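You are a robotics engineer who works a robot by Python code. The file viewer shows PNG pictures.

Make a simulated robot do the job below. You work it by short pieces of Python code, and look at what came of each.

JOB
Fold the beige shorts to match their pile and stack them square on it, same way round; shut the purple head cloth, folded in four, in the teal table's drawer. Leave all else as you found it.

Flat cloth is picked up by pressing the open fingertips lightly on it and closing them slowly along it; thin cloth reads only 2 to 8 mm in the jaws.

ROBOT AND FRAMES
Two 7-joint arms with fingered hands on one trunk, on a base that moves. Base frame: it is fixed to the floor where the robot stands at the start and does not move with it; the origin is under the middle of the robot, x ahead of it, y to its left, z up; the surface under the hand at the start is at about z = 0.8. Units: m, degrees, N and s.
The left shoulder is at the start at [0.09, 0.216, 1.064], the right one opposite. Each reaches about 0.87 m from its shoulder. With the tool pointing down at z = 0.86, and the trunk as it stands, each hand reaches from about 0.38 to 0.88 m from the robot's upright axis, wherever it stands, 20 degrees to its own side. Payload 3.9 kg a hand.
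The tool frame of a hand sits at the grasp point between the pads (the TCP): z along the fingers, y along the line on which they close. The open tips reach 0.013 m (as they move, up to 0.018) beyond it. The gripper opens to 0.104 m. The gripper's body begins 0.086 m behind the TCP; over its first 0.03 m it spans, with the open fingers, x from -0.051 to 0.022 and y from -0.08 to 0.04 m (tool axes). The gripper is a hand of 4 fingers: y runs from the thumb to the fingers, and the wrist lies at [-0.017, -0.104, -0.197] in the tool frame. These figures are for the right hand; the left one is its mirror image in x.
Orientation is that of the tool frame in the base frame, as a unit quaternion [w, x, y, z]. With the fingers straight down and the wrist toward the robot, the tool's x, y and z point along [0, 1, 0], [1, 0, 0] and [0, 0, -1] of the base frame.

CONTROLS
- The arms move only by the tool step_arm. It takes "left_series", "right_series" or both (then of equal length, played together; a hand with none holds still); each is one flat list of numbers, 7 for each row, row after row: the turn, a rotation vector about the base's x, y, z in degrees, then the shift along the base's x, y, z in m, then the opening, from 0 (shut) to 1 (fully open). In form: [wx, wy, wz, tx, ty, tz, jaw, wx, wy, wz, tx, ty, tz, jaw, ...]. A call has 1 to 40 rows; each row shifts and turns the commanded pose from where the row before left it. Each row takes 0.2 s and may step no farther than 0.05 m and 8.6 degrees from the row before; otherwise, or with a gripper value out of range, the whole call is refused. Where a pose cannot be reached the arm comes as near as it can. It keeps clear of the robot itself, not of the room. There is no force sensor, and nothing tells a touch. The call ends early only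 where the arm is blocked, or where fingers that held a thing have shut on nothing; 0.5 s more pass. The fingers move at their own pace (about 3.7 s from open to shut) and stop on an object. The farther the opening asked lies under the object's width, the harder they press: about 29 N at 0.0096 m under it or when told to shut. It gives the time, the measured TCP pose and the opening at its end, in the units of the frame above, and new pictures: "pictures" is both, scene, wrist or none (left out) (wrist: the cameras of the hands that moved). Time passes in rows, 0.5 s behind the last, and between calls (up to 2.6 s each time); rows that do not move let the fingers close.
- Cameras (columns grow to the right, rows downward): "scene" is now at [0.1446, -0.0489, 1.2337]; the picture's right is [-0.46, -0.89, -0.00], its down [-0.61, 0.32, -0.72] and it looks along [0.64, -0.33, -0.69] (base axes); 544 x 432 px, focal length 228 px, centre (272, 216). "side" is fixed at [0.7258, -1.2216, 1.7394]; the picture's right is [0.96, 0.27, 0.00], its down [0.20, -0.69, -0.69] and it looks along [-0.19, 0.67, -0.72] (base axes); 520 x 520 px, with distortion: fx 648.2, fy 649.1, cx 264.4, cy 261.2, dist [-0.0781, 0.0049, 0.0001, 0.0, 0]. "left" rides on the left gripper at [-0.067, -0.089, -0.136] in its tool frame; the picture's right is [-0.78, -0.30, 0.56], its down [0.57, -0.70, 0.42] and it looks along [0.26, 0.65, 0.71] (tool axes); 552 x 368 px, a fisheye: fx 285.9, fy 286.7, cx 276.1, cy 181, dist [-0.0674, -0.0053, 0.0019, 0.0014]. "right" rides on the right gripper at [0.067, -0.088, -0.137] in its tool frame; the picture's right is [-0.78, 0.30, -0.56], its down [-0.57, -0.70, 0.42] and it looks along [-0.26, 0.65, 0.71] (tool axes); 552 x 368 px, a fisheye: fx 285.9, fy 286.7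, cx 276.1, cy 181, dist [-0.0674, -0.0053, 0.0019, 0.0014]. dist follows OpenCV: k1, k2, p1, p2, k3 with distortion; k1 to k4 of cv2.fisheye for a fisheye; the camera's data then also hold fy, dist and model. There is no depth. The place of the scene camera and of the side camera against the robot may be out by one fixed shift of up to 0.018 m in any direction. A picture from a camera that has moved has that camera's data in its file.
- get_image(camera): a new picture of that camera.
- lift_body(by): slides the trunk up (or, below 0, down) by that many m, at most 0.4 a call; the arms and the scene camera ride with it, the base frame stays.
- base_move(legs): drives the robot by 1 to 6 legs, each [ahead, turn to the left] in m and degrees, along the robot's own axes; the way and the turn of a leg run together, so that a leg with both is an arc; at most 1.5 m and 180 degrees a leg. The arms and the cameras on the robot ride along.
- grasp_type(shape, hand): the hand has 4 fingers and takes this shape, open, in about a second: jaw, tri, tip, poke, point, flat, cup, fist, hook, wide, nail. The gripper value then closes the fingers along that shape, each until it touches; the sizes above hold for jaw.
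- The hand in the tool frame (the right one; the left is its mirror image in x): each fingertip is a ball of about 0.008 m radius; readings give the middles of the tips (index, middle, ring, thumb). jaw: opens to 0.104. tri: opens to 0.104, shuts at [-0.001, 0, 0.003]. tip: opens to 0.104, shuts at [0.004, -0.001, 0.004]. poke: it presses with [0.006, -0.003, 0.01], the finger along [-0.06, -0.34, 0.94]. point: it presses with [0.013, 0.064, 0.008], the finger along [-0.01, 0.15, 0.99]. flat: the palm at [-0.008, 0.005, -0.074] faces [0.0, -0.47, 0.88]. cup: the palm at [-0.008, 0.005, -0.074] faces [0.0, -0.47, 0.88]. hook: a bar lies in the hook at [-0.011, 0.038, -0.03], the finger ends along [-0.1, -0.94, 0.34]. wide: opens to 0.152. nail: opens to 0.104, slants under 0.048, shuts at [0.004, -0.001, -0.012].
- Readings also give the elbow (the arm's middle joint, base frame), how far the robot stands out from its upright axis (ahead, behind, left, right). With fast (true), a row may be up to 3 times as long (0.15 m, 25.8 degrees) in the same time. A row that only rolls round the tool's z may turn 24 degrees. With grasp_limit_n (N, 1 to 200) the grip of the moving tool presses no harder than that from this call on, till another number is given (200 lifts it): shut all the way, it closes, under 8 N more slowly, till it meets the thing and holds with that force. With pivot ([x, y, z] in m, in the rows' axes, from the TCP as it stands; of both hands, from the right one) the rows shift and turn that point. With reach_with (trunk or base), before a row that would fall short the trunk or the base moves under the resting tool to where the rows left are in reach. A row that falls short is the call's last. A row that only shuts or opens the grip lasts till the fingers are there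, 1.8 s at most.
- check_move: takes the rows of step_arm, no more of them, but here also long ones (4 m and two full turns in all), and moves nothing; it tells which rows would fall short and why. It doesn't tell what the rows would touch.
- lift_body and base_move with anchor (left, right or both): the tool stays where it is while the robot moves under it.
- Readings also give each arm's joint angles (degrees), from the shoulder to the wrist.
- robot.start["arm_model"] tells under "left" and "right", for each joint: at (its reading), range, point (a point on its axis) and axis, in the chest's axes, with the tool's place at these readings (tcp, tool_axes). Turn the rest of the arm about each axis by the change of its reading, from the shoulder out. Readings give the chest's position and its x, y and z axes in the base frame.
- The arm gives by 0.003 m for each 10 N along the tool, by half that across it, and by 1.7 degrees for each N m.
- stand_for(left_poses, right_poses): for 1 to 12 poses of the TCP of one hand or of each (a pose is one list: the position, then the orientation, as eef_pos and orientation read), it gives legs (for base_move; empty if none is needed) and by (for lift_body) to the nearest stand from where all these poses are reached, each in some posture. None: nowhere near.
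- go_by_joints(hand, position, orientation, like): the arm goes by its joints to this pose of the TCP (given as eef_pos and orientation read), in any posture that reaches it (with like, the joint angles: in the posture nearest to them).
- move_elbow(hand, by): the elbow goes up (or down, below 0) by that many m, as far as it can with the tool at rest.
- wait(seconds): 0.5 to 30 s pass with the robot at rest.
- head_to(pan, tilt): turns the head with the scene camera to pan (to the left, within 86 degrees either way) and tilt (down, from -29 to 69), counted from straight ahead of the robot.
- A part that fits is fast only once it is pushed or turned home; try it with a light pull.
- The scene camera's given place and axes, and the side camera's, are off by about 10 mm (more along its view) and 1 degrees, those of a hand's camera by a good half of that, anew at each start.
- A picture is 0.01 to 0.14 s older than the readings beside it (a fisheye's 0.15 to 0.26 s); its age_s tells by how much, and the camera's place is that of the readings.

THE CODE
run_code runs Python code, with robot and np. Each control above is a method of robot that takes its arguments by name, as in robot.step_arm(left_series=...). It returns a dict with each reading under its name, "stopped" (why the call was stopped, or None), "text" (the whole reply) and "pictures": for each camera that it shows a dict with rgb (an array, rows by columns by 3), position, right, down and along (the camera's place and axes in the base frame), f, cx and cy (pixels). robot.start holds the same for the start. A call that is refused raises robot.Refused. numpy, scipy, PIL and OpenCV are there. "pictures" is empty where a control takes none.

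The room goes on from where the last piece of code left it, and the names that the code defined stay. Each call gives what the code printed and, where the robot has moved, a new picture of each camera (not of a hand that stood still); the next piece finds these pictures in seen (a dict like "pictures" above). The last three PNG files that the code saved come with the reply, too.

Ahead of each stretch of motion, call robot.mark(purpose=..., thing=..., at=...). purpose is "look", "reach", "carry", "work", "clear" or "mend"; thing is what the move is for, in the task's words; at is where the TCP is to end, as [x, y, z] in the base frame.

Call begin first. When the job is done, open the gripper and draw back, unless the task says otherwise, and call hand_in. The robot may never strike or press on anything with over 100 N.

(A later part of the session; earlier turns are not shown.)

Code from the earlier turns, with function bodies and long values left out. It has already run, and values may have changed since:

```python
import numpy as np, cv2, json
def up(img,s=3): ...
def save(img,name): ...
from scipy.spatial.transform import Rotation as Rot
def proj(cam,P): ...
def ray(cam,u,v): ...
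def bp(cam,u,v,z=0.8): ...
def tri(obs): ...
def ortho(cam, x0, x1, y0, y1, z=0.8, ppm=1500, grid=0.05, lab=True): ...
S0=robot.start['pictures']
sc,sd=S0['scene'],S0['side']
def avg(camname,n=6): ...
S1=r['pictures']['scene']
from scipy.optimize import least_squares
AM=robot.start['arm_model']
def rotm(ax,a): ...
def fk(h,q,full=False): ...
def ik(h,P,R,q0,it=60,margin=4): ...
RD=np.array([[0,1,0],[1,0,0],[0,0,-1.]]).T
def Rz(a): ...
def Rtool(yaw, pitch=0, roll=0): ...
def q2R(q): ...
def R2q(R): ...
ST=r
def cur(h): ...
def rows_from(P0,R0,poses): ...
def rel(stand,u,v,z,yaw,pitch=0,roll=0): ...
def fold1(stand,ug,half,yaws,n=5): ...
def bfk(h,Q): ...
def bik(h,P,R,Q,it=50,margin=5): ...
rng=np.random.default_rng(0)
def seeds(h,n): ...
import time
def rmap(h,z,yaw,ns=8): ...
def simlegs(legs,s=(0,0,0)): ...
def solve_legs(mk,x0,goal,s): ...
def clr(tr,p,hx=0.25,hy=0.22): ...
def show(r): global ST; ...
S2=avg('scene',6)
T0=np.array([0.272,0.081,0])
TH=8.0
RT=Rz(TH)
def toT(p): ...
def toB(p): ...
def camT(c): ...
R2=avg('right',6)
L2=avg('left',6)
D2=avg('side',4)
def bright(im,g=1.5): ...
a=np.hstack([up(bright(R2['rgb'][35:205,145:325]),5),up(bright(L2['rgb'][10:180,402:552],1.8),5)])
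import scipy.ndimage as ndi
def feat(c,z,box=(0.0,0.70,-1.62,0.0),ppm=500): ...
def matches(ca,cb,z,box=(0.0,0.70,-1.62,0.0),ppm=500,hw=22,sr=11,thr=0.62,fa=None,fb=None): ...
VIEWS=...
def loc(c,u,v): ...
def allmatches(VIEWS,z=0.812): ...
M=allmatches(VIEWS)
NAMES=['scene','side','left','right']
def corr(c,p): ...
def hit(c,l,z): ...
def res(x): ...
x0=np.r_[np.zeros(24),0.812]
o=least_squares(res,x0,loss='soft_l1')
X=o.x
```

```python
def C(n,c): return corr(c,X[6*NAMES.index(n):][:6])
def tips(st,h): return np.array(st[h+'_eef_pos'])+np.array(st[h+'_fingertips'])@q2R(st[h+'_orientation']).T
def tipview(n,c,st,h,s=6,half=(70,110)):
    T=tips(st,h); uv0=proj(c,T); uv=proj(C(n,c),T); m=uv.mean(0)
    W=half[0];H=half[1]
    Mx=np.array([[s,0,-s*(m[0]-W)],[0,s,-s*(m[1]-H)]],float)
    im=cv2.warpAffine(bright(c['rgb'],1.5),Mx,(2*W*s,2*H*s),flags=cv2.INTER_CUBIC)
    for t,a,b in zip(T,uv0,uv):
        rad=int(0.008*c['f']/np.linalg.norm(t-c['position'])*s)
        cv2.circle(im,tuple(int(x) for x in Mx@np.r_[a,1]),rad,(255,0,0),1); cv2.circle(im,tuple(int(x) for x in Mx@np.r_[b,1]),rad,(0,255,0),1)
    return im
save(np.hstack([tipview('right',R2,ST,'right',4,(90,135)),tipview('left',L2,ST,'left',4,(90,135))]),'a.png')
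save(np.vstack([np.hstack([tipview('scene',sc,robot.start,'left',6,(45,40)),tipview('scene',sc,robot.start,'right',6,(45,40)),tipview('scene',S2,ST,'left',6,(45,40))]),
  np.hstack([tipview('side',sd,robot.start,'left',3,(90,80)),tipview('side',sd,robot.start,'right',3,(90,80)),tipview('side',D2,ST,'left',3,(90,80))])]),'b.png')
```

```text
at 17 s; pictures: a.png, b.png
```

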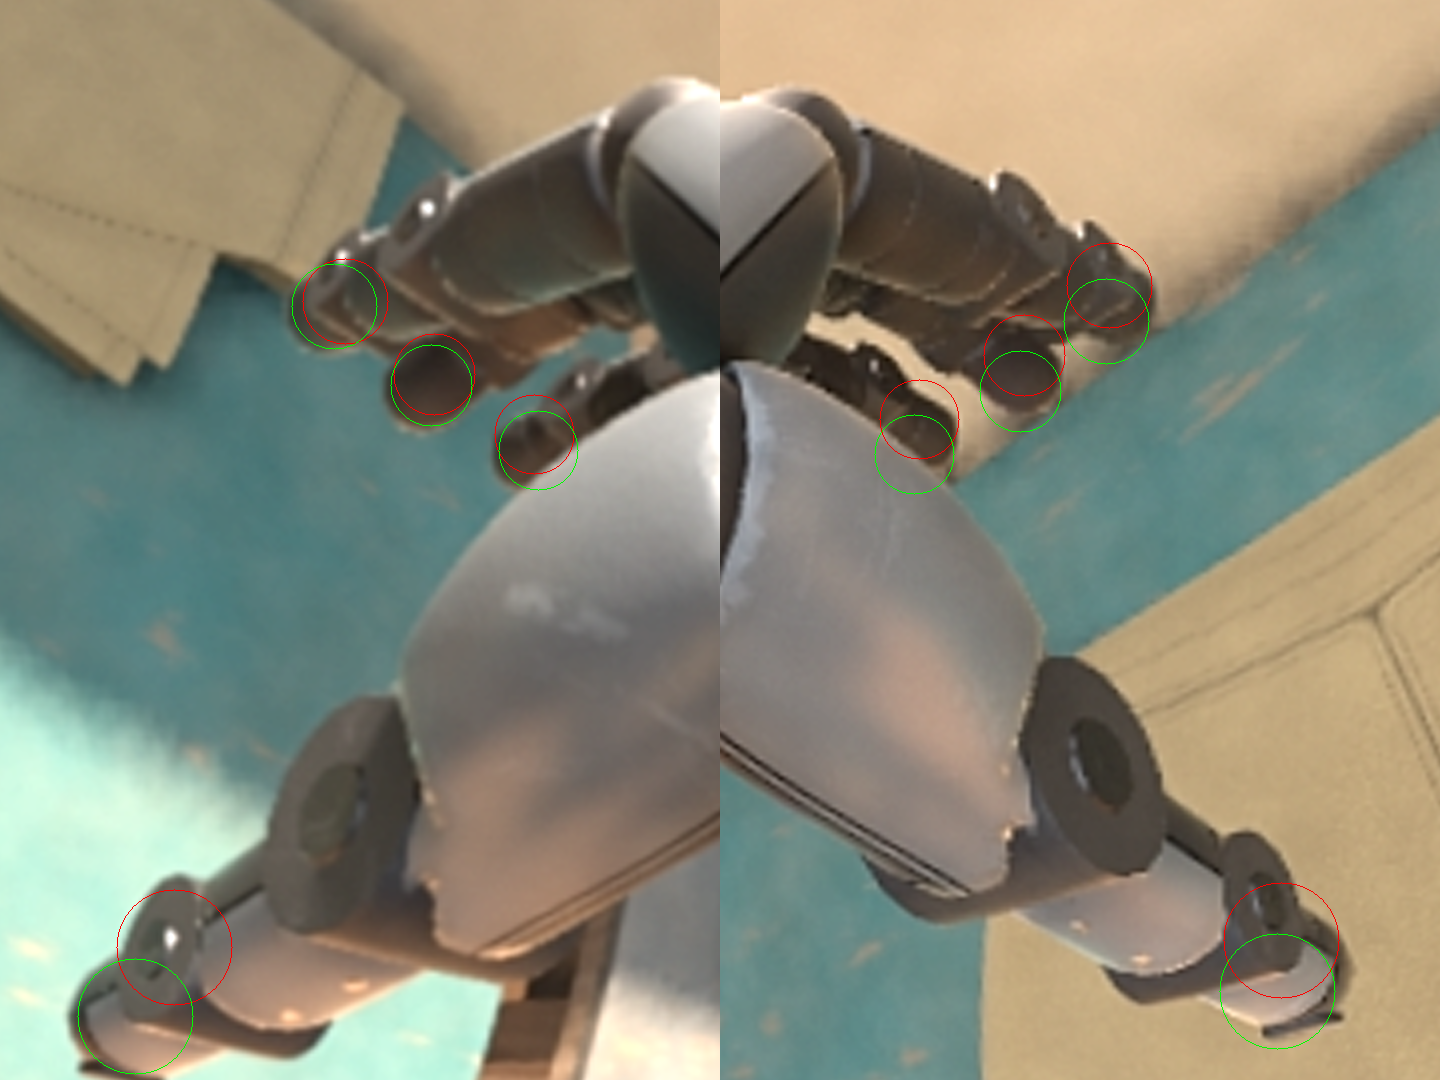

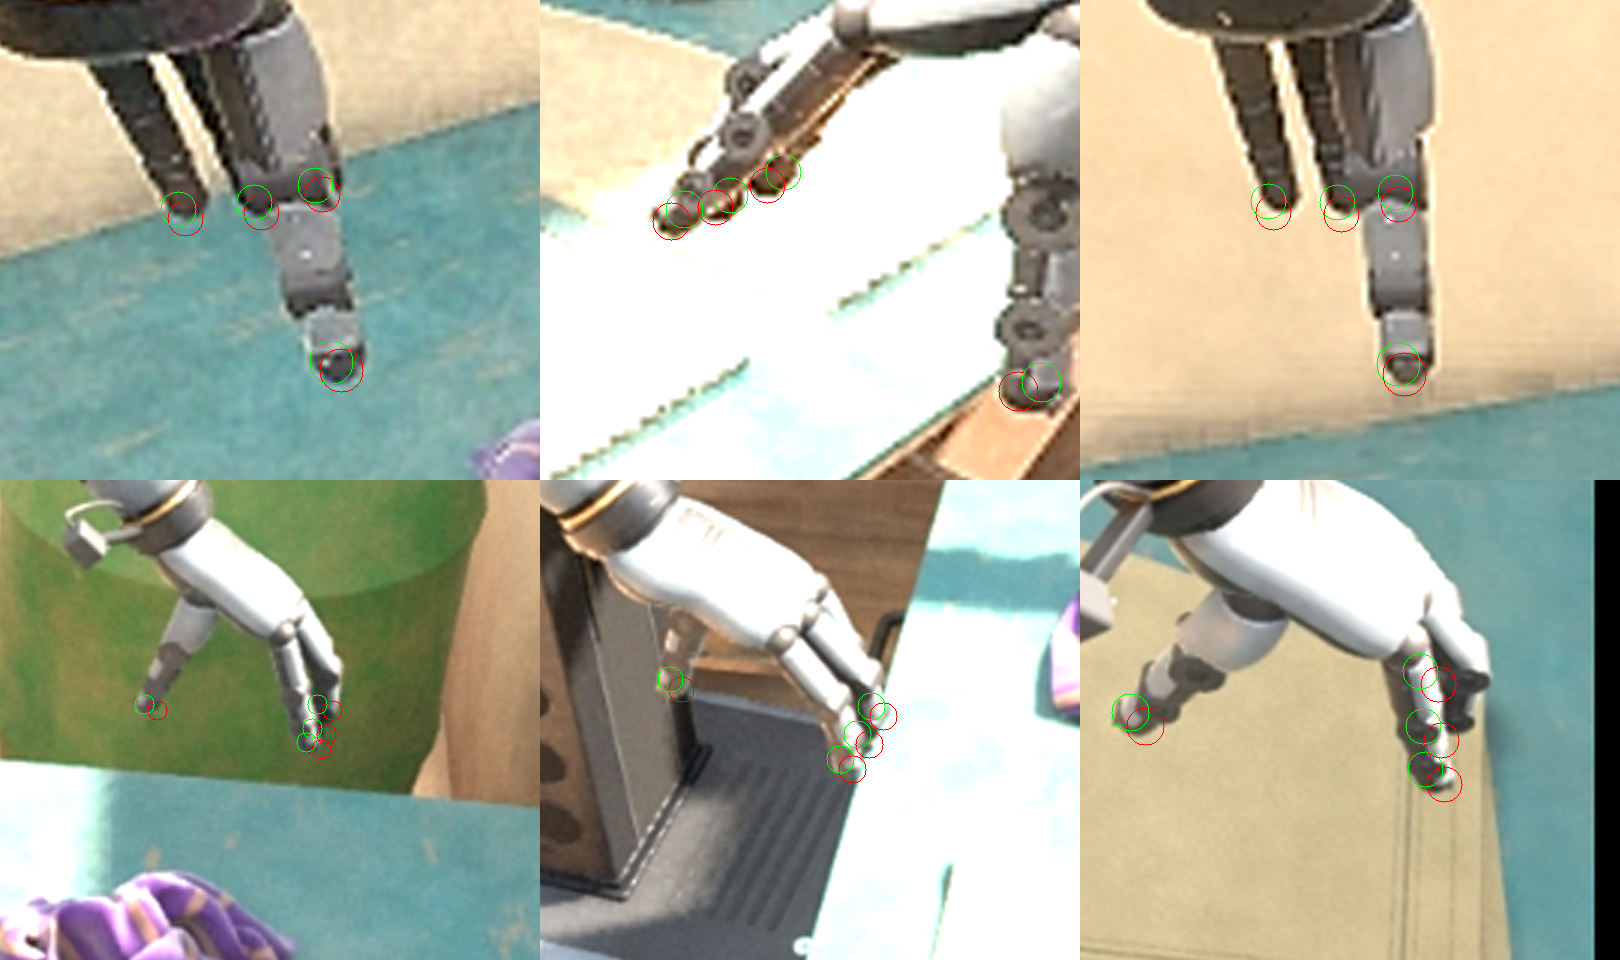

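```python
ST2=ST
TIPOBS=[]
def addtip(n,c,st,h,d,sig): T=tips(st,h); TIPOBS.append((n,c,T,proj(C(n,c),T)+np.array(d),sig))
addtip('right',R2,ST2,'right',np.array([[-4,2],[-3,5],[-5,-3],[-5,3]])/4,2)
addtip('left',L2,ST2,'left',np.array([[4,-16],[0,-16],[1,-14],[13,-16]])/4,2)
addtip('scene',sc,robot.start,'left',np.array([4,-2])/6,2.5); addtip('scene',sc,robot.start,'right',np.array([-13,8])/6,2.5); addtip('scene',S2,ST2,'left',np.array([6,-3])/6,2.5)
addtip('side',sd,robot.start,'left',[0,0],3); addtip('side',sd,robot.start,'right',[0,0.5],3); addtip('side',D2,ST2,'left',[1,0],3)
def res2(x):
    r=[res(x)]
    for n,c,T,uv,sig in TIPOBS: r.append(((proj(corr(c,x[6*NAMES.index(n):][:6]),T)-uv)/sig).ravel())
    return np.concatenate(r)
o=least_squares(res2,X,loss='soft_l1'); X=o.x
print(X[:24].reshape(4,6),X[24])
ZT=X[24]
def CT(n,c): return camT(C(n,c))
save(np.vstack([ortho(CT(n,c),0.02,0.62,-1.25,-0.45,z=ZT+0.005,ppm=1200,grid=0.05) for n,c in (('scene',S2),('left',L2))]),'a.png')
save(np.hstack([ortho(CT(n,c),0.3,0.75,-1.52,-1.12,z=ZT+0.03,ppm=1400) for n,c in (('scene',S2),('right',R2),('left',L2))]),'c.png')
# pile corner triangulation
cS,cR,cL=CT('scene',S2),CT('right',R2),CT('left',L2)
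def pS(a,b): return (cS,285+(a+.5)/11-.5,135+(b+.5)/11-.5)
def pR(a,b): return (cR,145+(a+.5)/5-.5,35+(b+.5)/5-.5)
def pL(a,b): return (cL,402+(a-900+.5)/5-.5,10+(b+.5)/5-.5)
print('far fold',tri([pS(152,228),pR(393,88),pL(1030,303)]))
print('far waist',tri([pS(805,117),pR(800,385),pL(1347,48)]))
print('near fold',tri([pS(488,752),pR(95,393),pL(1550,790)]))
print('hem1',tri([pS(1098,657),pR(500,722)]),'hem2',tri([pS(1090,713),pR(452,745)]))
```

```text
[[ 0.0043 -0.0002  0.0061 -0.0043 -0.0083 -0.0006]
 [-0.0022  0.0027 -0.0051 -0.0023  0.0086 -0.0016]
 [-0.0002 -0.0057  0.0023  0.0031  0.0005 -0.0025]
 [ 0.0042 -0.004   0.0154 -0.0091 -0.0062 -0.0054]] 0.8008387000890761
far fold (array([ 0.6589, -1.1823,  0.8337]), [0.0007, 0.001, 0.0012])
far waist (array([ 0.6726, -1.4441,  0.8314]), [0.0035, 0.0019, 0.0017])
near fold (array([ 0.3893, -1.1939,  0.8279]), [0.0003, 0.0015, 0.0013])
hem1 (array([ 0.3853, -1.3915,  0.822 ]), [0.0002, 0.0002]) hem2 (array([ 0.3688, -1.3809,  0.8159]), [0.0003, 0.0003])
at 17 s; pictures: a.png, c.png
```

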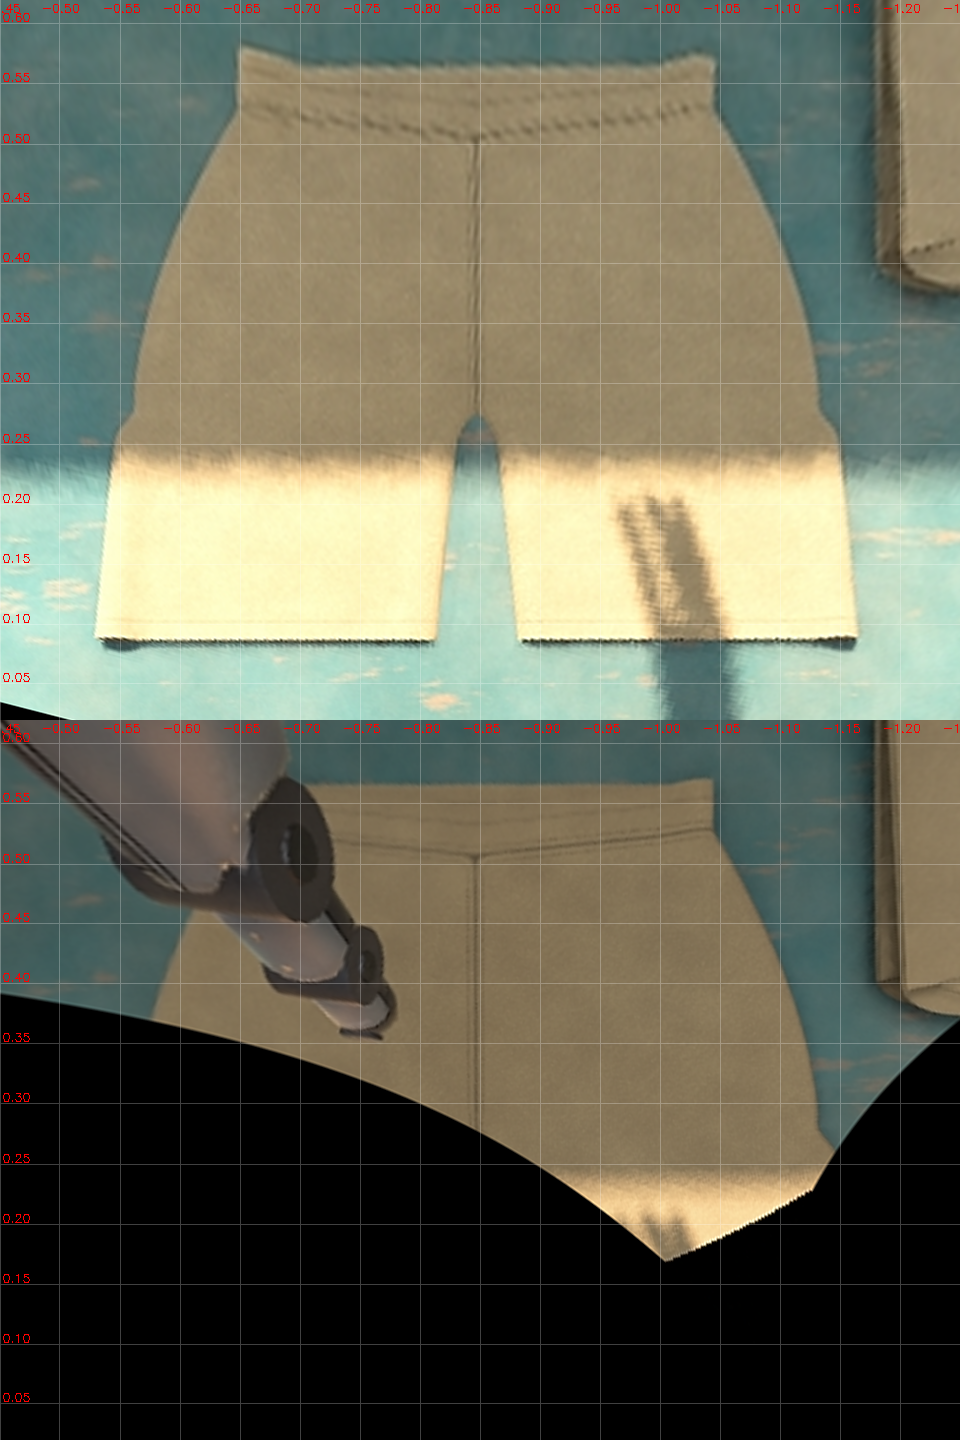

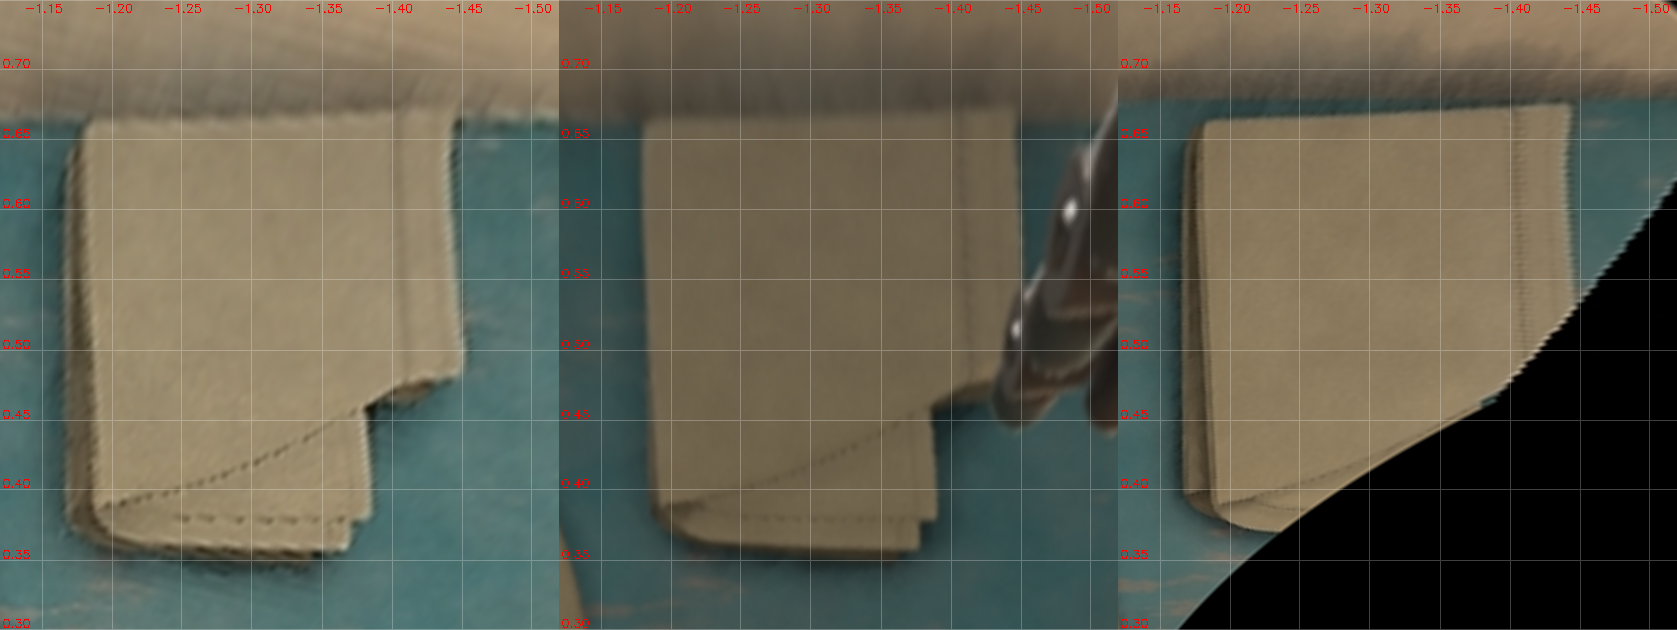

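```python
from scipy.spatial.transform import Slerp
from scipy.interpolate import PchipInterpolator
def curT(h):
    P,R=cur(h); return toT(P),RT.T@R
def ypr(R):
    a=Rot.from_matrix(R@RD.T).as_euler('ZXY',degrees=True); return np.array([a[0],-a[2],a[1]])
def W(u,v,z,yaw=0,pitch=0,roll=0,j=1.0): return np.array([u,v,z,yaw,pitch,roll,j],float)
CMD={}
def sync(h,j=None):
    P,R=curT(h); CMD[h]=np.r_[P,ypr(R),CMD[h][6] if (j is None and h in CMD) else (1.0 if j is None else j)]
sync('left'); sync('right'); print(CMD)
def dense(w0,wps,ns):
    # smooth curve through waypoints; ns = rows for each segment
    t=np.r_[0,np.cumsum(ns)]; f=PchipInterpolator(t,np.array([w0]+list(wps)),axis=0)
    return f(np.arange(1,t[-1]+1))
def series(w0,D):
    return rows_from(toB(w0[:3]),RT@Rtool(*w0[3:6]),[(toB(w[:3]),RT@Rtool(*w[3:6]),float(np.clip(w[6],0,1))) for w in D])
def chk(L=None,R=None,off=(0,0,0),w0=None):
    kw={}
    for h,D in(('left',L),('right',R)):
        if D is not None:
            D=np.array(D); D[:,:3]-=off; kw[h+'_series']=series(CMD[h],D)
    c=robot.check_move(**kw); return '\n'.join(l for l in c['text'].split('\n') if 'fingertips' not in l)
def arc(ug,half,yaws,n=6,vc=-0.847,k=0.7):
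    return [W(ug,vc-half*np.cos(a),0.82+k*half*np.sin(a),yaws[0]+(yaws[1]-yaws[0])*a/np.pi) for a in np.linspace(0,np.pi,n+1)]
for off in [(0,0,0),(0.05,0,0),(0.05,0,-0.06),(0.08,0,0)]:
  for yl in (-45,-65):
    print(off,yl,chk(L=[W(0.5,-1.0,0.92,yl)]+arc(0.52,0.175,(yl,yl)),off=off)[:260])
  for yr in (60,85):
    print(off,yr,chk(R=[W(0.12,-1.15,0.92,yr)]+arc(0.12,0.29,(yr,yr)),off=off)[:260])
```

```text
{'left': array([ 0.3939, -0.8894,  1.0832,  0.4366, -0.1497,  0.1736,  1.    ]), 'right': array([ 0.1346, -1.3612,  1.1046,  0.1132,  0.6469, -0.0459,  1.    ])}
(0, 0, 0) -45 left hand would fall short: row 1, 2, 3, 4, 5, 6, 7, 8 (row 1: joint 7 at its end (1 is at the shoulder); short by 0.048 m and 10.0 degrees; another posture of the arm reaches the last pose; with reach_with the robot looks for a place from which the rows are i
(0, 0, 0) -65 left hand would fall short: row 1, 2, 3, 4, 5, 6, 7, 8 (row 1: joint 7 at its end (1 is at the shoulder); short by 0.091 m and 27.0 degrees; another posture of the arm reaches the last pose; with reach_with the robot looks for a place from which the rows are i
(0, 0, 0) 60 right hand would fall short: row 1, 2, 3, 4, 5, 6, 7, 8 (row 1: joint 1, 4 at its end (1 is at the shoulder); short by 0.091 m and 19.0 degrees; another posture of the arm reaches the last pose; with reach_with the robot looks for a place from which the rows a
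(0, 0, 0) 85 right hand would fall short: row 4, 5, 6, 7, 8 (row 4: joint 1, 4 at its end (1 is at the shoulder); short by 0.076 m and 0.0 degrees; another posture of the arm reaches the last pose; with reach_with the robot looks for a place from which the rows are in reac
(0.05, 0, 0) -45 left hand would fall short: row 1, 2, 3, 4, 5, 6, 7, 8 (row 1: joint 7 at its end (1 is at the shoulder); short by 0.019 m and 4.0 degrees; another posture of the arm reaches the last pose; with reach_with the robot looks for a place from which the rows are in
(0.05, 0, 0) -65 left hand would fall short: row 1, 2, 3, 4, 5, 6, 7, 8 (row 1: joint 7 at its end (1 is at the shoulder); short by 0.07 m and 22.0 degrees; another posture of the arm reaches the last pose; with reach_with the robot looks for a place from which the rows are in
(0.05, 0, 0) 60 right hand would fall short: row 1, 2, 3, 4, 5, 6, 7, 8 (row 1: joint 1, 4 at its end (1 is at the shoulder); short by 0.155 m and 32.0 degrees; another posture of the arm reaches the last pose; with reach_with the robot looks for a place from which the rows a
(0.05, 0, 0) 85 right hand would fall short: row 1, 3, 4, 5, 6, 7, 8 (row 1: joint 1, 4 at its end (1 is at the shoulder); short by 0.02 m and 6.0 degrees; another posture of the arm reaches the last pose; with reach_with the robot looks for a place from which the rows are in
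(0.05, 0, -0.06) -45 left hand would fall short: row 1, 2, 3, 4, 5, 6, 7, 8 (row 1: joint 7 at its end (1 is at the shoulder); short by 0.015 m and 4.0 degrees; another posture of the arm reaches the last pose; with reach_with the robot looks for a place from which the rows are in
(0.05, 0, -0.06) -65 left hand would fall short: row 1, 2, 3, 4, 5, 6, 7, 8 (row 1: joint 7 at its end (1 is at the shoulder); short by 0.056 m and 22.0 degrees; another posture of the arm reaches the last pose; with reach_with the robot looks for a place from which the rows are i
(0.05, 0, -0.06) 60 right hand would fall short: row 1, 2, 3, 4, 5, 6, 7, 8 (row 1: joint 1, 4 at its end (1 is at the shoulder); short by 0.122 m and 29.0 degrees; another posture of the arm reaches the last pose; with reach_with the robot looks for a place from which the rows a
(0.05, 0, -0.06) 85 right hand would fall short: row 1, 2, 3, 4, 5, 6, 7, 8 (row 1: joint 1, 4 at its end (1 is at the shoulder); short by 0.01 m and 3.0 degrees; another posture of the arm reaches the last pose; with reach_with the robot looks for a place from which the rows are
(0.08, 0, 0) -45 left hand would fall short: row 2, 3, 4, 5, 6, 7, 8 (row 2: joint 7 at its end (1 is at the shoulder); short by 0.104 m and 0.0 degrees; another posture of the arm reaches the last pose; with reach_with the robot looks for a place from which the rows are in re
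(0.08, 0, 0) -65 left hand would fall short: row 1, 2, 3, 4, 5, 6, 7, 8 (row 1: joint 7 at its end (1 is at the shoulder); short by 0.059 m and 19.0 degrees; another posture of the arm reaches the last pose; with reach_with the robot looks for a place from which the rows are i
(0.08, 0, 0) 60 right hand would fall short: row 1, 2, 3, 4, 5, 6, 7, 8 (row 1: joint 1, 4 at its end (1 is at the shoulder); short by 0.177 m and 35.0 degrees; another posture of the arm reaches the last pose; with reach_with the robot looks for a place from which the rows a
(0.08, 0, 0) 85 right hand would fall short: row 1, 2, 3, 4, 5, 6, 7, 8 (row 1: joint 1, 4 at its end (1 is at the shoulder); short by 0.107 m and 30.0 degrees; another posture of the arm reaches the last pose; with reach_with the robot looks for a place from which the rows a
at 17 s; pictures: scene, side
```

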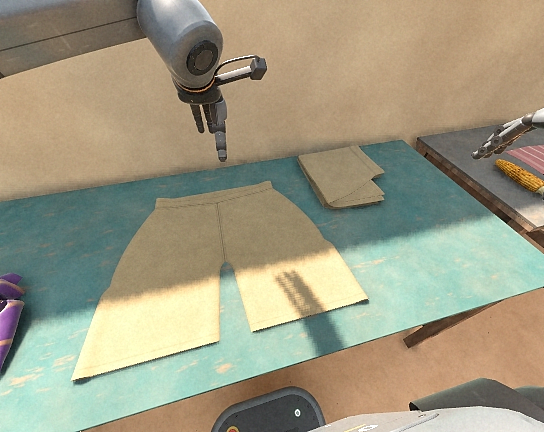

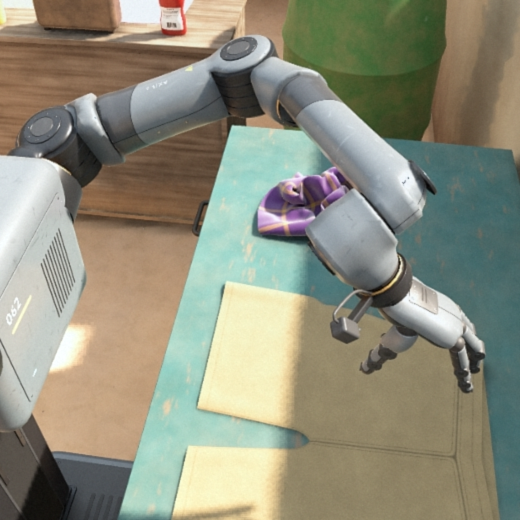

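```python
def chestT(st=None):
    st=st or ST; return toT(st['chest position']), RT.T@np.array(st['chest axes']).T
def tochest(w,ch):
    return ch[1].T@(w[:3]-ch[0]), ch[1].T@Rtool(*w[3:6])
def mkch(u,v,hd,z): return np.array([u,v,z]),Rz(hd)
def sols(h,w,ch,n=200,margin=6):
    P,R=tochest(w,ch); Q,e,pts=bik(h,np.tile(P,(n,1)),np.tile(R,(n,1,1)),seeds(h,n),it=60,margin=margin)
    ok=e<0.002; return Q[ok],pts[ok]
def track(h,path,ch,Q,margin=5):
    worst=np.zeros(len(Q)); out=[]; PT=[]
    for w in path:
        P,R=tochest(w,ch); Q,e,pts=bik(h,np.tile(P,(len(Q),1)),np.tile(R,(len(Q),1,1)),Q,it=12,margin=margin); worst=np.maximum(worst,e); out.append(Q); PT.append(pts)
    return worst,np.stack(out,1),np.stack(PT,1)
print(chestT())
np.set_printoptions(precision=3,suppress=True,linewidth=200)
for du,z in ((0,1.159),(0.04,1.159),(0.04,1.10),(0.07,1.159)):
    ch=mkch(-0.2135+du,-0.8624,0.1,z)
    for h,path in (('left',arc(0.52,0.175,(-50,-50),12)),('left',arc(0.52,0.175,(-70,-70),12)),('right',arc(0.12,0.29,(80,80),12))):
        Q,pts=sols(h,path[0],ch,100)
        if not len(Q): print(du,z,h,path[0][3],'none'); continue
        wv,QQ,PT=track(h,path,ch,Q); ok=wv<0.003
        print(du,z,h,path[0][3],len(Q),ok.sum())
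        if ok.any() and du==0.04:
            idx=np.where(ok)[0]; idx=idx[np.argsort(QQ[idx,0,0])][::max(1,len(idx)//5)]
            for i in idx: print('   ',QQ[i,0].round(),QQ[i,6].round(),QQ[i,-1].round(),PT[i,0,3],PT[i,-1,3])
```

```text
(array([-0.214 , -0.8628,  1.1591]), array([[ 1.    , -0.0045,  0.0001],
       [ 0.0045,  1.    , -0.0001],
       [-0.0001,  0.0002,  1.    ]]))
0 1.159 left -50.0 none
0 1.159 left -70.0 none
0 1.159 right 80.0 70 24
0.04 1.159 left -50.0 49 47
    [ 72. -10. -41.  26.  51. -48. -11.] [ 55.  18. -28.  75.  50. -77.  -9.] [ 41.  28. -20.  71.  58. -70. -32.] [ 0.333  0.093 -0.082] [ 0.291  0.324 -0.17 ]
    [ 74.  -5. -58.  30.  66. -45.  -6.] [ 63.  31. -47.  78.  67. -65.  -1.] [ 48.  42. -42.  73.  76. -57. -25.] [ 0.343  0.11  -0.078] [ 0.3    0.371 -0.121]
    [ 76. -16. -19.  15.  36. -47. -19.] [ 54.  -5.   0.  70.  21. -88. -26.] [ 42.   6.   9.  67.  30. -83. -46.] [ 0.327  0.069 -0.063] [ 0.297  0.231 -0.193]
    [ 76. -16. -19.  15.  36. -47. -19.] [ 54.  -6.   1.  70.  21. -88. -26.] [ 42.   6.  10.  67.  30. -83. -47.] [ 0.327  0.069 -0.063] [ 0.297  0.229 -0.192]
    [ 78.  -1. -75.  33.  81. -41.  -2.] [ 76.  41. -69.  79.  83. -52.   3.] [ 60.  51. -65.  74.  93. -45. -24.] [ 0.351  0.118 -0.063] [ 0.314  0.388 -0.061]
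    [  91.   -9. -117.   20.  140.  -34.  -16.] [ 115.   31. -127.   72.  155.  -25.  -25.] [  93.   47. -118.   67.  153.  -27.  -50.] [ 0.339  0.076 -0.034] [0.355 0.332 0.055]
0.04 1.159 left -70.0 none
0.04 1.159 right 80.0 39 0
0.04 1.1 left -50.0 58 58
    [ 69. -12. -21.  37.  31. -61. -11.] [ 59.   5.  -9.  73.  34. -90. -17.] [ 43.  15.  -0.  74.  41. -86. -36.] [ 0.33   0.096 -0.092] [ 0.302  0.269 -0.18 ]
    [ 69. -16. -10.  35.  22. -61. -15.] [ 59.  -3.   0.  71.  24. -93. -22.] [ 45.   8.   9.  72.  31. -89. -42.] [ 0.324  0.082 -0.089] [ 0.306  0.235 -0.181]
    [  73.   -9.    5.   22. -157.   57.  147.] [  60.    7.    5.   60. -149.   88.  145.] [  44.   17.   13.   58. -141.   84.  125.] [ 0.347  0.115 -0.071] [ 0.307  0.285 -0.17 ]
    [ 74.   2. -55.  44.  61. -53.   1.] [ 67.  31. -43.  78.  68. -72.  -1.] [ 49.  44. -37.  78.  75. -64. -22.] [ 0.356  0.139 -0.07 ] [ 0.302  0.377 -0.109]
    [ 83.   7. -77.  46.  81. -45.   6.] [ 82.  43. -68.  80.  88. -56.   4.] [ 65.  56. -66.  79.  96. -48. -20.] [ 0.369  0.151 -0.033] [ 0.313  0.401 -0.028]
    [  98.    2. -141.   30.    3.   33.  140.] [ 115.   38. -135.   66.   -5.   33.  131.] [  94.   54. -129.   66.   -5.   32.  107.] [0.365 0.123 0.01 ] [0.338 0.363 0.066]
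0.04 1.1 left -70.0 none
0.04 1.1 right 80.0 29 6
    [-33.  55.  21. 126. -85.  83. 109.] [ 126.   80. -104.  137.  -52.   38.  167.] [ 133.   -2. -120.   91.  -23.    2.  166.] [-0.038 -0.458 -0.136] [ 0.289 -0.047  0.159]
    [-32.  53.  22. 126. -86.  85. 109.] [ 126.   80. -104.  137.  -52.   38.  167.] [ 133.   -2. -120.   91.  -23.    2.  166.] [-0.038 -0.454 -0.143] [ 0.289 -0.047  0.159]
    [-26.  40.  24. 126. -95.  97. 109.] [ 126.   80. -104.  137.  -52.   38.  167.] [ 133.   -2. -120.   91.  -23.    2.  166.] [-0.03  -0.412 -0.198] [ 0.289 -0.047  0.159]
    [ -22.   30.   26.  127. -101.  106.  107.] [ 126.   80. -104.  137.  -52.   38.  167.] [ 133.   -2. -120.   91.  -23.    2.  166.] [-0.017 -0.376 -0.232] [ 0.289 -0.047  0.159]
    [ -21.   29.   27.  127. -102.  107.  107.] [ 126.   80. -104.  137.  -52.   38.  167.] [ 133.   -2. -120.   91.  -23.    2.  166.] [-0.015 -0.372 -0.236] [ 0.289 -0.047  0.159]
    [ -21.   27.   27.  127. -103.  109.  107.] [ 126.   80. -104.  137.  -52.   38.  167.] [ 133.   -2. -120.   91.  -23.    2.  166.] [-0.012 -0.364 -0.241] [ 0.289 -0.047  0.159]
0.07 1.159 left -50.0 56 56
0.07 1.159 left -70.0 61 48
0.07 1.159 right 80.0 37 0
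at 17 s; pictures: none, as the robot has not moved
```

```python
def lean(yaw,ln,tip=0):
    # hand yawed by yaw, leaned by ln about its closing axis (thumb/index side down), tipped about its x
    return ypr(Rtool(yaw,tip,ln))
def Rt(w): return Rtool(*w[3:6])
print(Rtool(-70,0,25)[:,2],Rtool(70,0,-25)[:,2], ypr(Rtool(-70,10,25)))
def arc2(ug,v0,v1,H,o0,o1,n=12):
    out=[]
    for s in np.linspace(0,1,n+1):
        a=np.pi*s; o=np.array(o0)*(1-s)+np.array(o1)*s
        out.append(W(ug,v0+(v1-v0)*(1-np.cos(a))/2,0.815+H*np.sin(a),*o))
    return out
ch=chestT()
def report(h,path,ch,n=120,k=5):
    Q,pts=sols(h,path[0],ch,n)
    if not len(Q): print(h,'none'); return
    wv,QQ,PT=track(h,path,ch,Q); ok=(wv<0.003)&(QQ[:,0,5]<0)
    print(h,len(Q),ok.sum())
    idx=np.where(ok)[0]; idx=idx[np.argsort(QQ[idx,0,2])][::max(1,len(idx)//k)]
    for i in idx: print('   ',QQ[i,0].round(),QQ[i,len(path)//2].round(),QQ[i,-1].round(),PT[i,0,3],PT[i,-1,3])
    return QQ[idx],PT[idx]
report('left',arc2(0.525,-1.025,-0.67,0.11,(-65,0,25),(-65,0,25)),ch)
report('right',arc2(0.125,-1.14,-0.555,0.14,(85,0,0),(85,0,0)),ch)
print('B')
report('right',arc2(0.525,-1.025,-0.67,0.11,(70,0,-15),(60,0,-30)),ch)
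_=report('left',arc2(0.125,-1.14,-0.555,0.14,(-85,0,0),(-85,0,0)),ch)
```

```text
[ 0.397  0.145 -0.906] [ 0.397 -0.145 -0.906] [-70.  10.  25.]
left none
right 76 0
B
right 93 0
left 68 10
    [ 114.    0. -124.   88.   -3.   -1.  126.] [ 130.   67. -142.  136.  -24.   12.  114.] [  93.  107. -142.  116.  -34.   39.   66.] [0.341 0.083 0.087] [0.11  0.5   0.085]
    [ 114.    0. -123.   90.    7.   -3.  116.] [ 131.   66. -142.  136.  -23.   12.  113.] [  93.  107. -142.  116.  -34.   39.   66.] [0.342 0.084 0.087] [0.11  0.5   0.085]
    [ 110.    3. -119.   95.   33.  -10.   86.] [ 131.   66. -142.  136.  -23.   12.  113.] [  93.  107. -142.  116.  -34.   39.   66.] [0.35  0.097 0.076] [0.11  0.5   0.085]
    [ 110.    3. -119.   95.   34.  -10.   85.] [ 131.   66. -142.  136.  -23.   12.  113.] [  93.  107. -142.  116.  -34.   39.   66.] [0.35  0.097 0.075] [0.11  0.5   0.085]
    [ 109.    3. -118.   96.   37.  -11.   81.] [ 131.   66. -142.  136.  -23.   12.  113.] [  93.  107. -142.  116.  -34.   39.   66.] [0.352 0.1   0.072] [0.11  0.5   0.085]
at 17 s; pictures: none, as the robot has not moved
```

```python
import itertools
def feas(h,ws,chs,ns=6,margin=8):
    P=[];R=[]
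    for ch in chs:
        for w in ws:
            p,r=tochest(w,ch); P.append(p);R.append(r)
    P=np.array(P);R=np.array(R); N=len(P)
    sg=1 if h=='right' else -1
    S=np.array([[60,20,40*sg,70,-50*sg,60*-1*1,0],[100,40,80*sg,100,-90*sg,-50,0],[20,50,50*sg,110,-80*sg,-70,0],[130,60,120*sg,120,-90*sg,-30,0],[70,0,20*sg,60,50*sg,60,100*sg],[-20,50,30*sg,125,90*sg,-90,0]],float)
    S=np.array([[60,20,-40,70,50,-60,0],[100,40,-80,100,90,-50,0],[20,50,-50,110,80,-70,0],[130,60,-120,120,90,-30,0],[110,30,-120,100,-20,20,120],[-20,50,30,125,-85,80,100]],float)
    if h=='right': S=S*SG
    Q,e,pts=bik(h,np.repeat(P,ns,0),np.repeat(R,ns,0),np.tile(S,(N,1)),it=30,margin=margin)
    return e.reshape(len(chs),len(ws),ns).min(2)
# mirror signs
qL=np.array([60,20,-40,70,50,-60,10.]); pl,rl,ptsl,_=fk('left',qL,True); best=[]
for s in itertools.product([1,-1],repeat=7):
    p,r,pts,_=fk('right',qL*s,True); best.append((np.linalg.norm(pts*[1,-1,1]-ptsl)+np.linalg.norm(p*[1,-1,1]-pl),s))
best.sort(); print(best[:2]); SG=np.array(best[0][1])
```

```text
[(np.float64(0.0009361357081724996), (1, 1, 1, 1, 1, 1, 1)), (np.float64(0.014160182631500626), (1, 1, 1, 1, 1, 1, -1))]
at 17 s; pictures: none, as the robot has not moved
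```

```python
t=time.time()
stands=[(u,v,hd,z) for u in(-0.24,-0.21,-0.18,-0.15,-0.12) for v in(-0.72,-0.79,-0.86,-0.93) for hd in(-45,-30,-15,0,15) for z in(1.08,1.16,1.26)]
chs=[mkch(*s) for s in stands]
def best_over(h,paths):
    n=len(paths[0]); e=feas(h,[w for p in paths for w in p],chs).reshape(len(chs),len(paths),n); return e.max(2)
eL=best_over('left',[arc2(0.52,-1.025,-0.67,0.11,(y,0,r),(y,0,r),2) for y,r in((-50,0),(-70,20))])
eR=best_over('right',[arc2(0.125,-1.14,-0.555,0.12,(y,0,0),(y2,0,0),4) for y,y2 in((90,90),(100,70))])
print(time.time()-t)
for s,a,b in zip(stands,eL,eR):
    if a.min()<0.003 and b.min()<0.003: print(s,a,b)
```

```text
5.363594055175781
(-0.24, -0.72, -45, 1.08) [0. 0.] [0.007 0.   ]
(-0.24, -0.72, -30, 1.08) [0. 0.] [0. 0.]
(-0.24, -0.72, -30, 1.16) [0.006 0.   ] [0. 0.]
(-0.24, -0.79, -30, 1.08) [0. 0.] [0. 0.]
(-0.24, -0.79, -15, 1.08) [0.011 0.   ] [0. 0.]
(-0.24, -0.86, -15, 1.08) [0. 0.] [0. 0.]
(-0.24, -0.86, -15, 1.16) [0. 0.] [0.003 0.   ]
(-0.24, -0.93, 0, 1.08) [0.012 0.   ] [0. 0.]
(-0.21, -0.72, -45, 1.08) [0. 0.] [0. 0.]
(-0.21, -0.72, -30, 1.08) [0. 0.] [0. 0.]
(-0.21, -0.72, -30, 1.16) [0. 0.] [0. 0.]
(-0.21, -0.79, -30, 1.08) [0. 0.] [0. 0.]
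(-0.21, -0.79, -30, 1.16) [0. 0.] [0.007 0.002]
(-0.21, -0.79, -15, 1.08) [0. 0.] [0. 0.]
(-0.21, -0.79, -15, 1.16) [0.004 0.   ] [0. 0.]
(-0.21, -0.86, -15, 1.08) [0. 0.] [0. 0.]
(-0.21, -0.86, -15, 1.16) [0. 0.] [0. 0.]
(-0.21, -0.86, 0, 1.08) [0.012 0.   ] [0. 0.]
(-0.21, -0.93, 0, 1.08) [0. 0.] [0. 0.]
(-0.21, -0.93, 0, 1.16) [0.003 0.   ] [0. 0.]
(-0.18, -0.72, -45, 1.08) [0. 0.] [0. 0.]
(-0.18, -0.72, -45, 1.16) [0. 0.] [0.006 0.   ]
(-0.18, -0.72, -30, 1.08) [0. 0.] [0. 0.]
(-0.18, -0.72, -30, 1.16) [0. 0.] [0. 0.]
(-0.18, -0.72, -30, 1.26) [0. 0.] [0. 0.]
(-0.18, -0.72, -15, 1.08) [0.004 0.   ] [0. 0.]
(-0.18, -0.79, -30, 1.08) [0. 0.] [0. 0.]
(-0.18, -0.79, -30, 1.16) [0. 0.] [0.002 0.   ]
(-0.18, -0.79, -15, 1.08) [0. 0.] [0. 0.]
(-0.18, -0.79, -15, 1.16) [0. 0.] [0. 0.]
(-0.18, -0.79, -15, 1.26) [0.011 0.   ] [0. 0.]
(-0.18, -0.86, -15, 1.08) [0. 0.] [0. 0.]
(-0.18, -0.86, -15, 1.16) [0. 0.] [0. 0.]
(-0.18, -0.86, 0, 1.08) [0. 0.] [0. 0.]
(-0.18, -0.86, 0, 1.16) [0.004 0.   ] [0. 0.]
(-0.18, -0.93, 0, 1.08) [0. 0.] [0. 0.]
(-0.18, -0.93, 0, 1.16) [0. 0.] [0. 0.]
(-0.15, -0.72, -45, 1.08) [0. 0.] [0. 0.]
(-0.15, -0.72, -45, 1.16) [0. 0.] [0. 0.]
(-0.15, -0.72, -45, 1.26) [0. 0.] [0.005 0.   ]
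(-0.15, -0.72, -30, 1.08) [0. 0.] [0. 0.]
(-0.15, -0.72, -30, 1.16) [0. 0.] [0. 0.]
(-0.15, -0.72, -30, 1.26) [0. 0.] [0. 0.]
(-0.15, -0.72, -15, 1.08) [0. 0.] [0. 0.]
(-0.15, -0.72, -15, 1.16) [0. 0.] [0. 0.]
(-0.15, -0.79, -30, 1.08) [0. 0.] [0. 0.]
(-0.15, -0.79, -30, 1.16) [0. 0.] [0. 0.]
(-0.15, -0.79, -30, 1.26) [0. 0.] [0.01  0.002]
(-0.15, -0.79, -15, 1.08) [0. 0.] [0. 0.]
(-0.15, -0.79, -15, 1.16) [0. 0.] [0. 0.]
(-0.15, -0.79, -15, 1.26) [0. 0.] [0. 0.]
(-0.15, -0.86, -15, 1.08) [0. 0.] [0. 0.]
(-0.15, -0.86, -15, 1.16) [0. 0.] [0. 0.]
(-0.15, -0.86, 0, 1.16) [0. 0.] [0.    0.005]
(-0.15, -0.86, 0, 1.26) [0.011 0.   ] [0. 0.]
(-0.12, -0.72, -45, 1.08) [0. 0.] [0. 0.]
(-0.12, -0.72, -45, 1.16) [0. 0.] [0. 0.]
(-0.12, -0.72, -45, 1.26) [0. 0.] [0. 0.]
(-0.12, -0.72, -30, 1.08) [0. 0.] [0. 0.]
(-0.12, -0.72, -30, 1.16) [0. 0.] [0. 0.]
(-0.12, -0.72, -30, 1.26) [0. 0.] [0. 0.]
(-0.12, -0.72, -15, 1.08) [0. 0.] [0.    0.004]
(-0.12, -0.72, -15, 1.16) [0. 0.] [0.    0.003]
(-0.12, -0.72, -15, 1.26) [0.008 0.   ] [0. 0.]
(-0.12, -0.79, -30, 1.08) [0. 0.] [0. 0.]
(-0.12, -0.79, -30, 1.16) [0. 0.] [0. 0.]
(-0.12, -0.79, -30, 1.26) [0. 0.] [0.002 0.   ]
(-0.12, -0.79, -15, 1.08) [0. 0.] [0. 0.]
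(-0.12, -0.79, -15, 1.16) [0. 0.] [0. 0.]
(-0.12, -0.79, -15, 1.26) [0. 0.] [0. 0.]
(-0.12, -0.86, -15, 1.08) [0. 0.] [0. 0.]
(-0.12, -0.86, -15, 1.16) [0. 0.] [0.    0.002]
(-0.12, -0.86, 0, 1.26) [0. 0.] [0.    0.001]
at 17 s; pictures: none, as the robot has not moved
```

```python
ch=mkch(-0.2135,-0.8624,-15,1.159)
def report(h,path,ch,n=150,k=6,flt=True):
    Q,pts=sols(h,path[0],ch,n)
    if not len(Q): print(h,'none'); return
    wv,QQ,PT=track(h,path,ch,Q); ok=(wv<0.003)&((QQ[:,0,5]<0)|(not flt))
    print(h,len(Q),ok.sum())
    idx=np.where(ok)[0]; idx=idx[np.argsort(QQ[idx,0,2])][::max(1,len(idx)//k)]
    for i in idx: print('   ',QQ[i,0].round(),QQ[i,len(path)//4].round(),QQ[i,len(path)//2].round(),QQ[i,-1].round(),PT[i,0,3],PT[i,-1,3])
    return QQ[idx],PT[idx]
for z in (1.159,1.12):
    ch=mkch(-0.2135,-0.8624,-15,z); print(z)
    a=report('left',arc2(0.525,-1.025,-0.67,0.11,(-55,0,0),(-60,0,0),24),ch)
    b=report('right',arc2(0.125,-1.14,-0.555,0.13,(85,0,0),(75,0,0),24),ch)
```

```text
1.159
left 108 66
    [  92.   15. -126.   37.  154.  -28.  -25.] [ 105.   29. -129.   58.  158.  -26.  -28.] [ 109.   50. -129.   71.  159.  -30.  -40.] [  83.   63. -113.   60.  159.  -39.  -68.] [0.379 0.183 0.005] [0.31  0.408 0.037]
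    [ 79.  24. -90.  47. 100. -34.  -4.] [ 85.  41. -91.  67. 100. -37.  -1.] [ 82.  61. -87.  79. 107. -41. -13.] [ 63.  67. -77.  66. 124. -44. -51.] [ 0.376  0.238 -0.035] [ 0.277  0.44  -0.014]
    [ 68.  21. -63.  46.  74. -45.  -6.] [ 67.  36. -59.  66.  75. -53.  -2.] [ 60.  54. -52.  79.  84. -57. -11.] [ 45.  61. -45.  68.  99. -54. -44.] [ 0.363  0.239 -0.084] [ 0.257  0.441 -0.076]
    [ 61.  12. -38.  43.  53. -53. -12.] [ 57.  24. -33.  63.  54. -66. -10.] [ 48.  38. -24.  77.  63. -74. -17.] [ 35.  46. -15.  67.  74. -70. -45.] [ 0.35   0.214 -0.115] [ 0.254  0.405 -0.144]
    [ 61.  -1.  -3.  36.  25. -59. -25.] [ 55.   2.   1.  58.  24. -77. -26.] [ 48.  11.   8.  72.  30. -90. -33.] [ 39.  22.  18.  63.  41. -86. -57.] [ 0.341  0.162 -0.121] [ 0.284  0.317 -0.182]
    [ 64.  -7.  15.  33.  11. -59. -31.] [ 59.  -6.  18.  55.  10. -78. -34.] [ 54.   0.  24.  70.  14. -93. -43.] [ 44.  14.  34.  60.  25. -90. -64.] [ 0.341  0.142 -0.111] [ 0.305  0.279 -0.175]
right 84 0
1.12
left 112 74
    [  98.   19. -127.   44.  154.  -27.  -22.] [ 109.   32. -128.   60.  156.  -29.  -25.] [ 113.   52. -129.   73.  157.  -33.  -37.] [  90.   66. -117.   64.  159.  -40.  -65.] [0.379 0.193 0.04 ] [0.302 0.411 0.064]
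    [ 83.  28. -92.  53. 100. -35.  -0.] [ 89.  43. -91.  69. 103. -40.  -1.] [ 86.  63. -87.  80. 110. -44. -13.] [ 68.  71. -80.  70. 125. -45. -48.] [ 0.378  0.253 -0.007] [0.271 0.446 0.011]
    [ 68.  23. -57.  52.  69. -50.  -3.] [ 67.  36. -53.  68.  72. -59.  -2.] [ 60.  53. -45.  80.  82. -64. -10.] [ 43.  62. -38.  72.  95. -60. -40.] [ 0.363  0.252 -0.078] [ 0.251  0.446 -0.075]
    [ 60.  11. -29.  48.  45. -60. -12.] [ 58.  19. -24.  64.  48. -73. -12.] [ 50.  32. -14.  77.  56. -83. -18.] [ 35.  41.  -4.  70.  65. -79. -44.] [ 0.349  0.212 -0.118] [ 0.26   0.389 -0.154]
    [ 61.  -4.   5.  42.  18. -66. -26.] [ 59.  -1.   8.  59.  18. -82. -27.] [ 54.   7.  16.  72.  23. -96. -36.] [ 43.  19.  26.  66.  33. -93. -57.] [ 0.339  0.153 -0.119] [ 0.299  0.299 -0.175]
    [ 64.  -8.  16.  40.   8. -66. -30.] [ 62.  -7.  19.  57.   8. -82. -33.] [ 57.   0.  26.  70.  13. -97. -42.] [ 47.  14.  35.  64.  23. -95. -63.] [ 0.339  0.137 -0.112] [ 0.313  0.274 -0.166]
    [ 95. -10. 133.  25. -84. -48. -50.] [108. -10. 137.  43. -80. -59. -62.] [112.  -1. 137.  56. -78. -69. -79.] [ 94.  18. 138.  47. -76. -73. -99.] [ 0.359  0.109 -0.009] [0.38  0.239 0.027]
right 75 0
at 17 s; pictures: none, as the robot has not moved
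```

```python
def dpplan(h,path,ch,n=250,q0=None,margin=6,zmin=0.9):
    layers=[]; prev=None
    for w in path:
        P,R=tochest(w,ch); S=seeds(h,n)
        if prev is not None and len(prev): S=np.vstack([S[:n//2],prev[rng.integers(len(prev),size=n)]+rng.normal(0,12,(n,7))])
        Q,e,pts=bik(h,np.tile(P,(len(S),1)),np.tile(R,(len(S),1,1)),S,it=35,margin=margin)
        ok=(e<0.002)&(pts[:,3,2]+ch[0][2]>zmin); prev=Q[ok]; layers.append((Q[ok],pts[ok]))
        if not ok.any(): print('no solution at',w); return None
    rg=np.array(AM[h]['range'])
    pen=lambda Q:(np.maximum(0,25-np.minimum(Q-rg[:,0],rg[:,1]-Q))**2).sum(1)*0.5+np.maximum(0,25-abs(Q[:,5]))**2
    cost=pen(layers[0][0])+(0 if q0 is None else 0.05*((layers[0][0]-q0)**2).sum(1)); back=[]
    for k in range(1,len(layers)):
        d=((layers[k][0][:,None]-layers[k-1][0][None])**2).sum(2)+cost[None]; back.append(d.argmin(1)); cost=d.min(1)+pen(layers[k][0])
    i=cost.argmin(); idx=[i]
    for b in back[::-1]: i=b[i]; idx.append(i)
    idx=idx[::-1]; return np.array([l[0][i] for l,i in zip(layers,idx)]),np.array([l[1][i] for l,i in zip(layers,idx)]),cost.min()
for hd,z,y0,y1 in ((-15,1.159,85,75),(-15,1.12,85,75),(-15,1.12,90,100),(-15,1.12,70,60)):
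    ch=mkch(-0.2135,-0.8624,hd,z)
    o=dpplan('right',arc2(0.125,-1.14,-0.555,0.13,(y0,0,0),(y1,0,0),10),ch)
    if o: print(hd,z,y0,y1,o[2]); print(np.c_[o[0].round(),o[1][:,3]])
```

```text
-15 1.159 85 75 7609.347716641611
[[  92.      80.    -132.     112.     -27.      34.      71.       0.243   -0.457    0.08 ]
 [ 101.      82.    -136.     116.     -29.      35.      77.       0.232   -0.457    0.104]
 [ 111.      80.    -139.     122.     -28.      32.      85.       0.236   -0.443    0.131]
 [ 120.      72.    -141.     128.     -22.      25.      91.       0.259   -0.407    0.163]
 [ 126.      57.    -138.     131.      -7.      15.      92.       0.289   -0.342    0.196]
 [ 129.      42.    -129.     130.      12.       6.      91.       0.31    -0.262    0.21 ]
 [ 129.      26.    -119.     123.      35.      -2.      82.       0.319   -0.181    0.203]
 [ 128.      12.    -111.     113.      54.      -9.      71.       0.319   -0.112    0.174]
 [ 122.      -0.    -105.     101.      65.     -15.      61.       0.317   -0.064    0.126]
 [ 116.     -11.    -104.      89.      67.     -19.      57.       0.31    -0.032    0.076]
 [ 109.     -16.    -106.      82.      63.     -20.      57.       0.305   -0.02     0.032]]
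-15 1.12 85 75 4789.0453299771525
[[  91.      86.    -123.     114.     -36.      41.      81.       0.218   -0.47     0.082]
 [  95.      89.    -122.     118.     -39.      43.      88.       0.205   -0.473    0.096]
 [ 104.      87.    -123.     122.     -40.      41.      98.       0.212   -0.464    0.114]
 [ 111.      80.    -123.     126.     -40.      36.     111.       0.239   -0.438    0.137]
 [ 117.      66.    -120.     127.     -38.      28.     124.       0.281   -0.383    0.166]
 [ 123.      49.    -116.     122.     -35.      20.     137.       0.313   -0.298    0.192]
 [ 127.      31.    -113.     112.     -31.      15.     147.       0.322   -0.204    0.202]
 [ 130.      15.    -111.     100.     -26.      13.     152.       0.311   -0.121    0.191]
 [ 131.       1.    -111.      88.     -22.      12.     154.       0.295   -0.059    0.163]
 [ 130.     -10.    -112.      77.     -19.      12.     155.       0.28    -0.019    0.127]
 [ 126.     -17.    -115.      71.     -18.      10.     155.       0.274   -0.       0.094]]
-15 1.12 90 100 3273.1464580900133
[[  94.      84.    -127.     113.     -34.      43.      76.       0.229   -0.463    0.089]
 [  99.      86.    -126.     116.     -36.      47.      81.       0.219   -0.464    0.102]
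 [ 105.      84.    -125.     120.     -36.      46.      89.       0.226   -0.454    0.119]
 [ 110.      77.    -122.     123.     -35.      42.      98.       0.253   -0.428    0.137]
 [ 115.      64.    -119.     123.     -30.      35.     107.       0.292   -0.374    0.161]
 [ 119.      47.    -115.     118.     -24.      29.     114.       0.324   -0.294    0.178]
 [ 122.      30.    -111.     108.     -18.      25.     118.       0.337   -0.207    0.179]
 [ 123.      14.    -109.      95.     -15.      24.     121.       0.334   -0.129    0.158]
 [ 121.       0.    -108.      81.     -13.      25.     121.       0.322   -0.069    0.123]
 [ 118.     -11.    -110.      69.     -11.      27.     119.       0.306   -0.03     0.083]
 [ 113.     -17.    -112.      61.     -10.      27.     116.       0.299   -0.015    0.046]]
-15 1.12 70 60 8312.205993711677
[[  93.      90.    -128.     119.     -37.      30.      91.       0.199   -0.478    0.089]
 [ 101.      93.    -130.     123.     -41.      33.     100.       0.186   -0.478    0.104]
 [ 113.      90.    -135.     127.     -43.      31.     111.       0.193   -0.466    0.128]
 [ 125.      80.    -139.     132.     -39.      23.     121.       0.223   -0.429    0.17 ]
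 [ 134.      62.    -138.     134.     -25.      12.     126.       0.257   -0.354    0.22 ]
 [ 139.      44.    -130.     132.      -5.       2.     126.       0.274   -0.263    0.248]
 [ 141.      28.    -121.     125.      17.      -4.     120.       0.275   -0.174    0.25 ]
 [ 142.      13.    -114.     115.      36.      -8.     111.       0.268   -0.1      0.229]
 [ 141.      -0.    -110.     104.      51.     -11.     103.       0.258   -0.044    0.195]
 [ 138.     -11.    -108.      94.      57.     -14.      97.       0.255   -0.009    0.152]
 [ 131.     -17.    -110.      87.      55.     -18.      97.       0.262    0.005    0.11 ]]
at 17 s; pictures: none, as the robot has not moved
```

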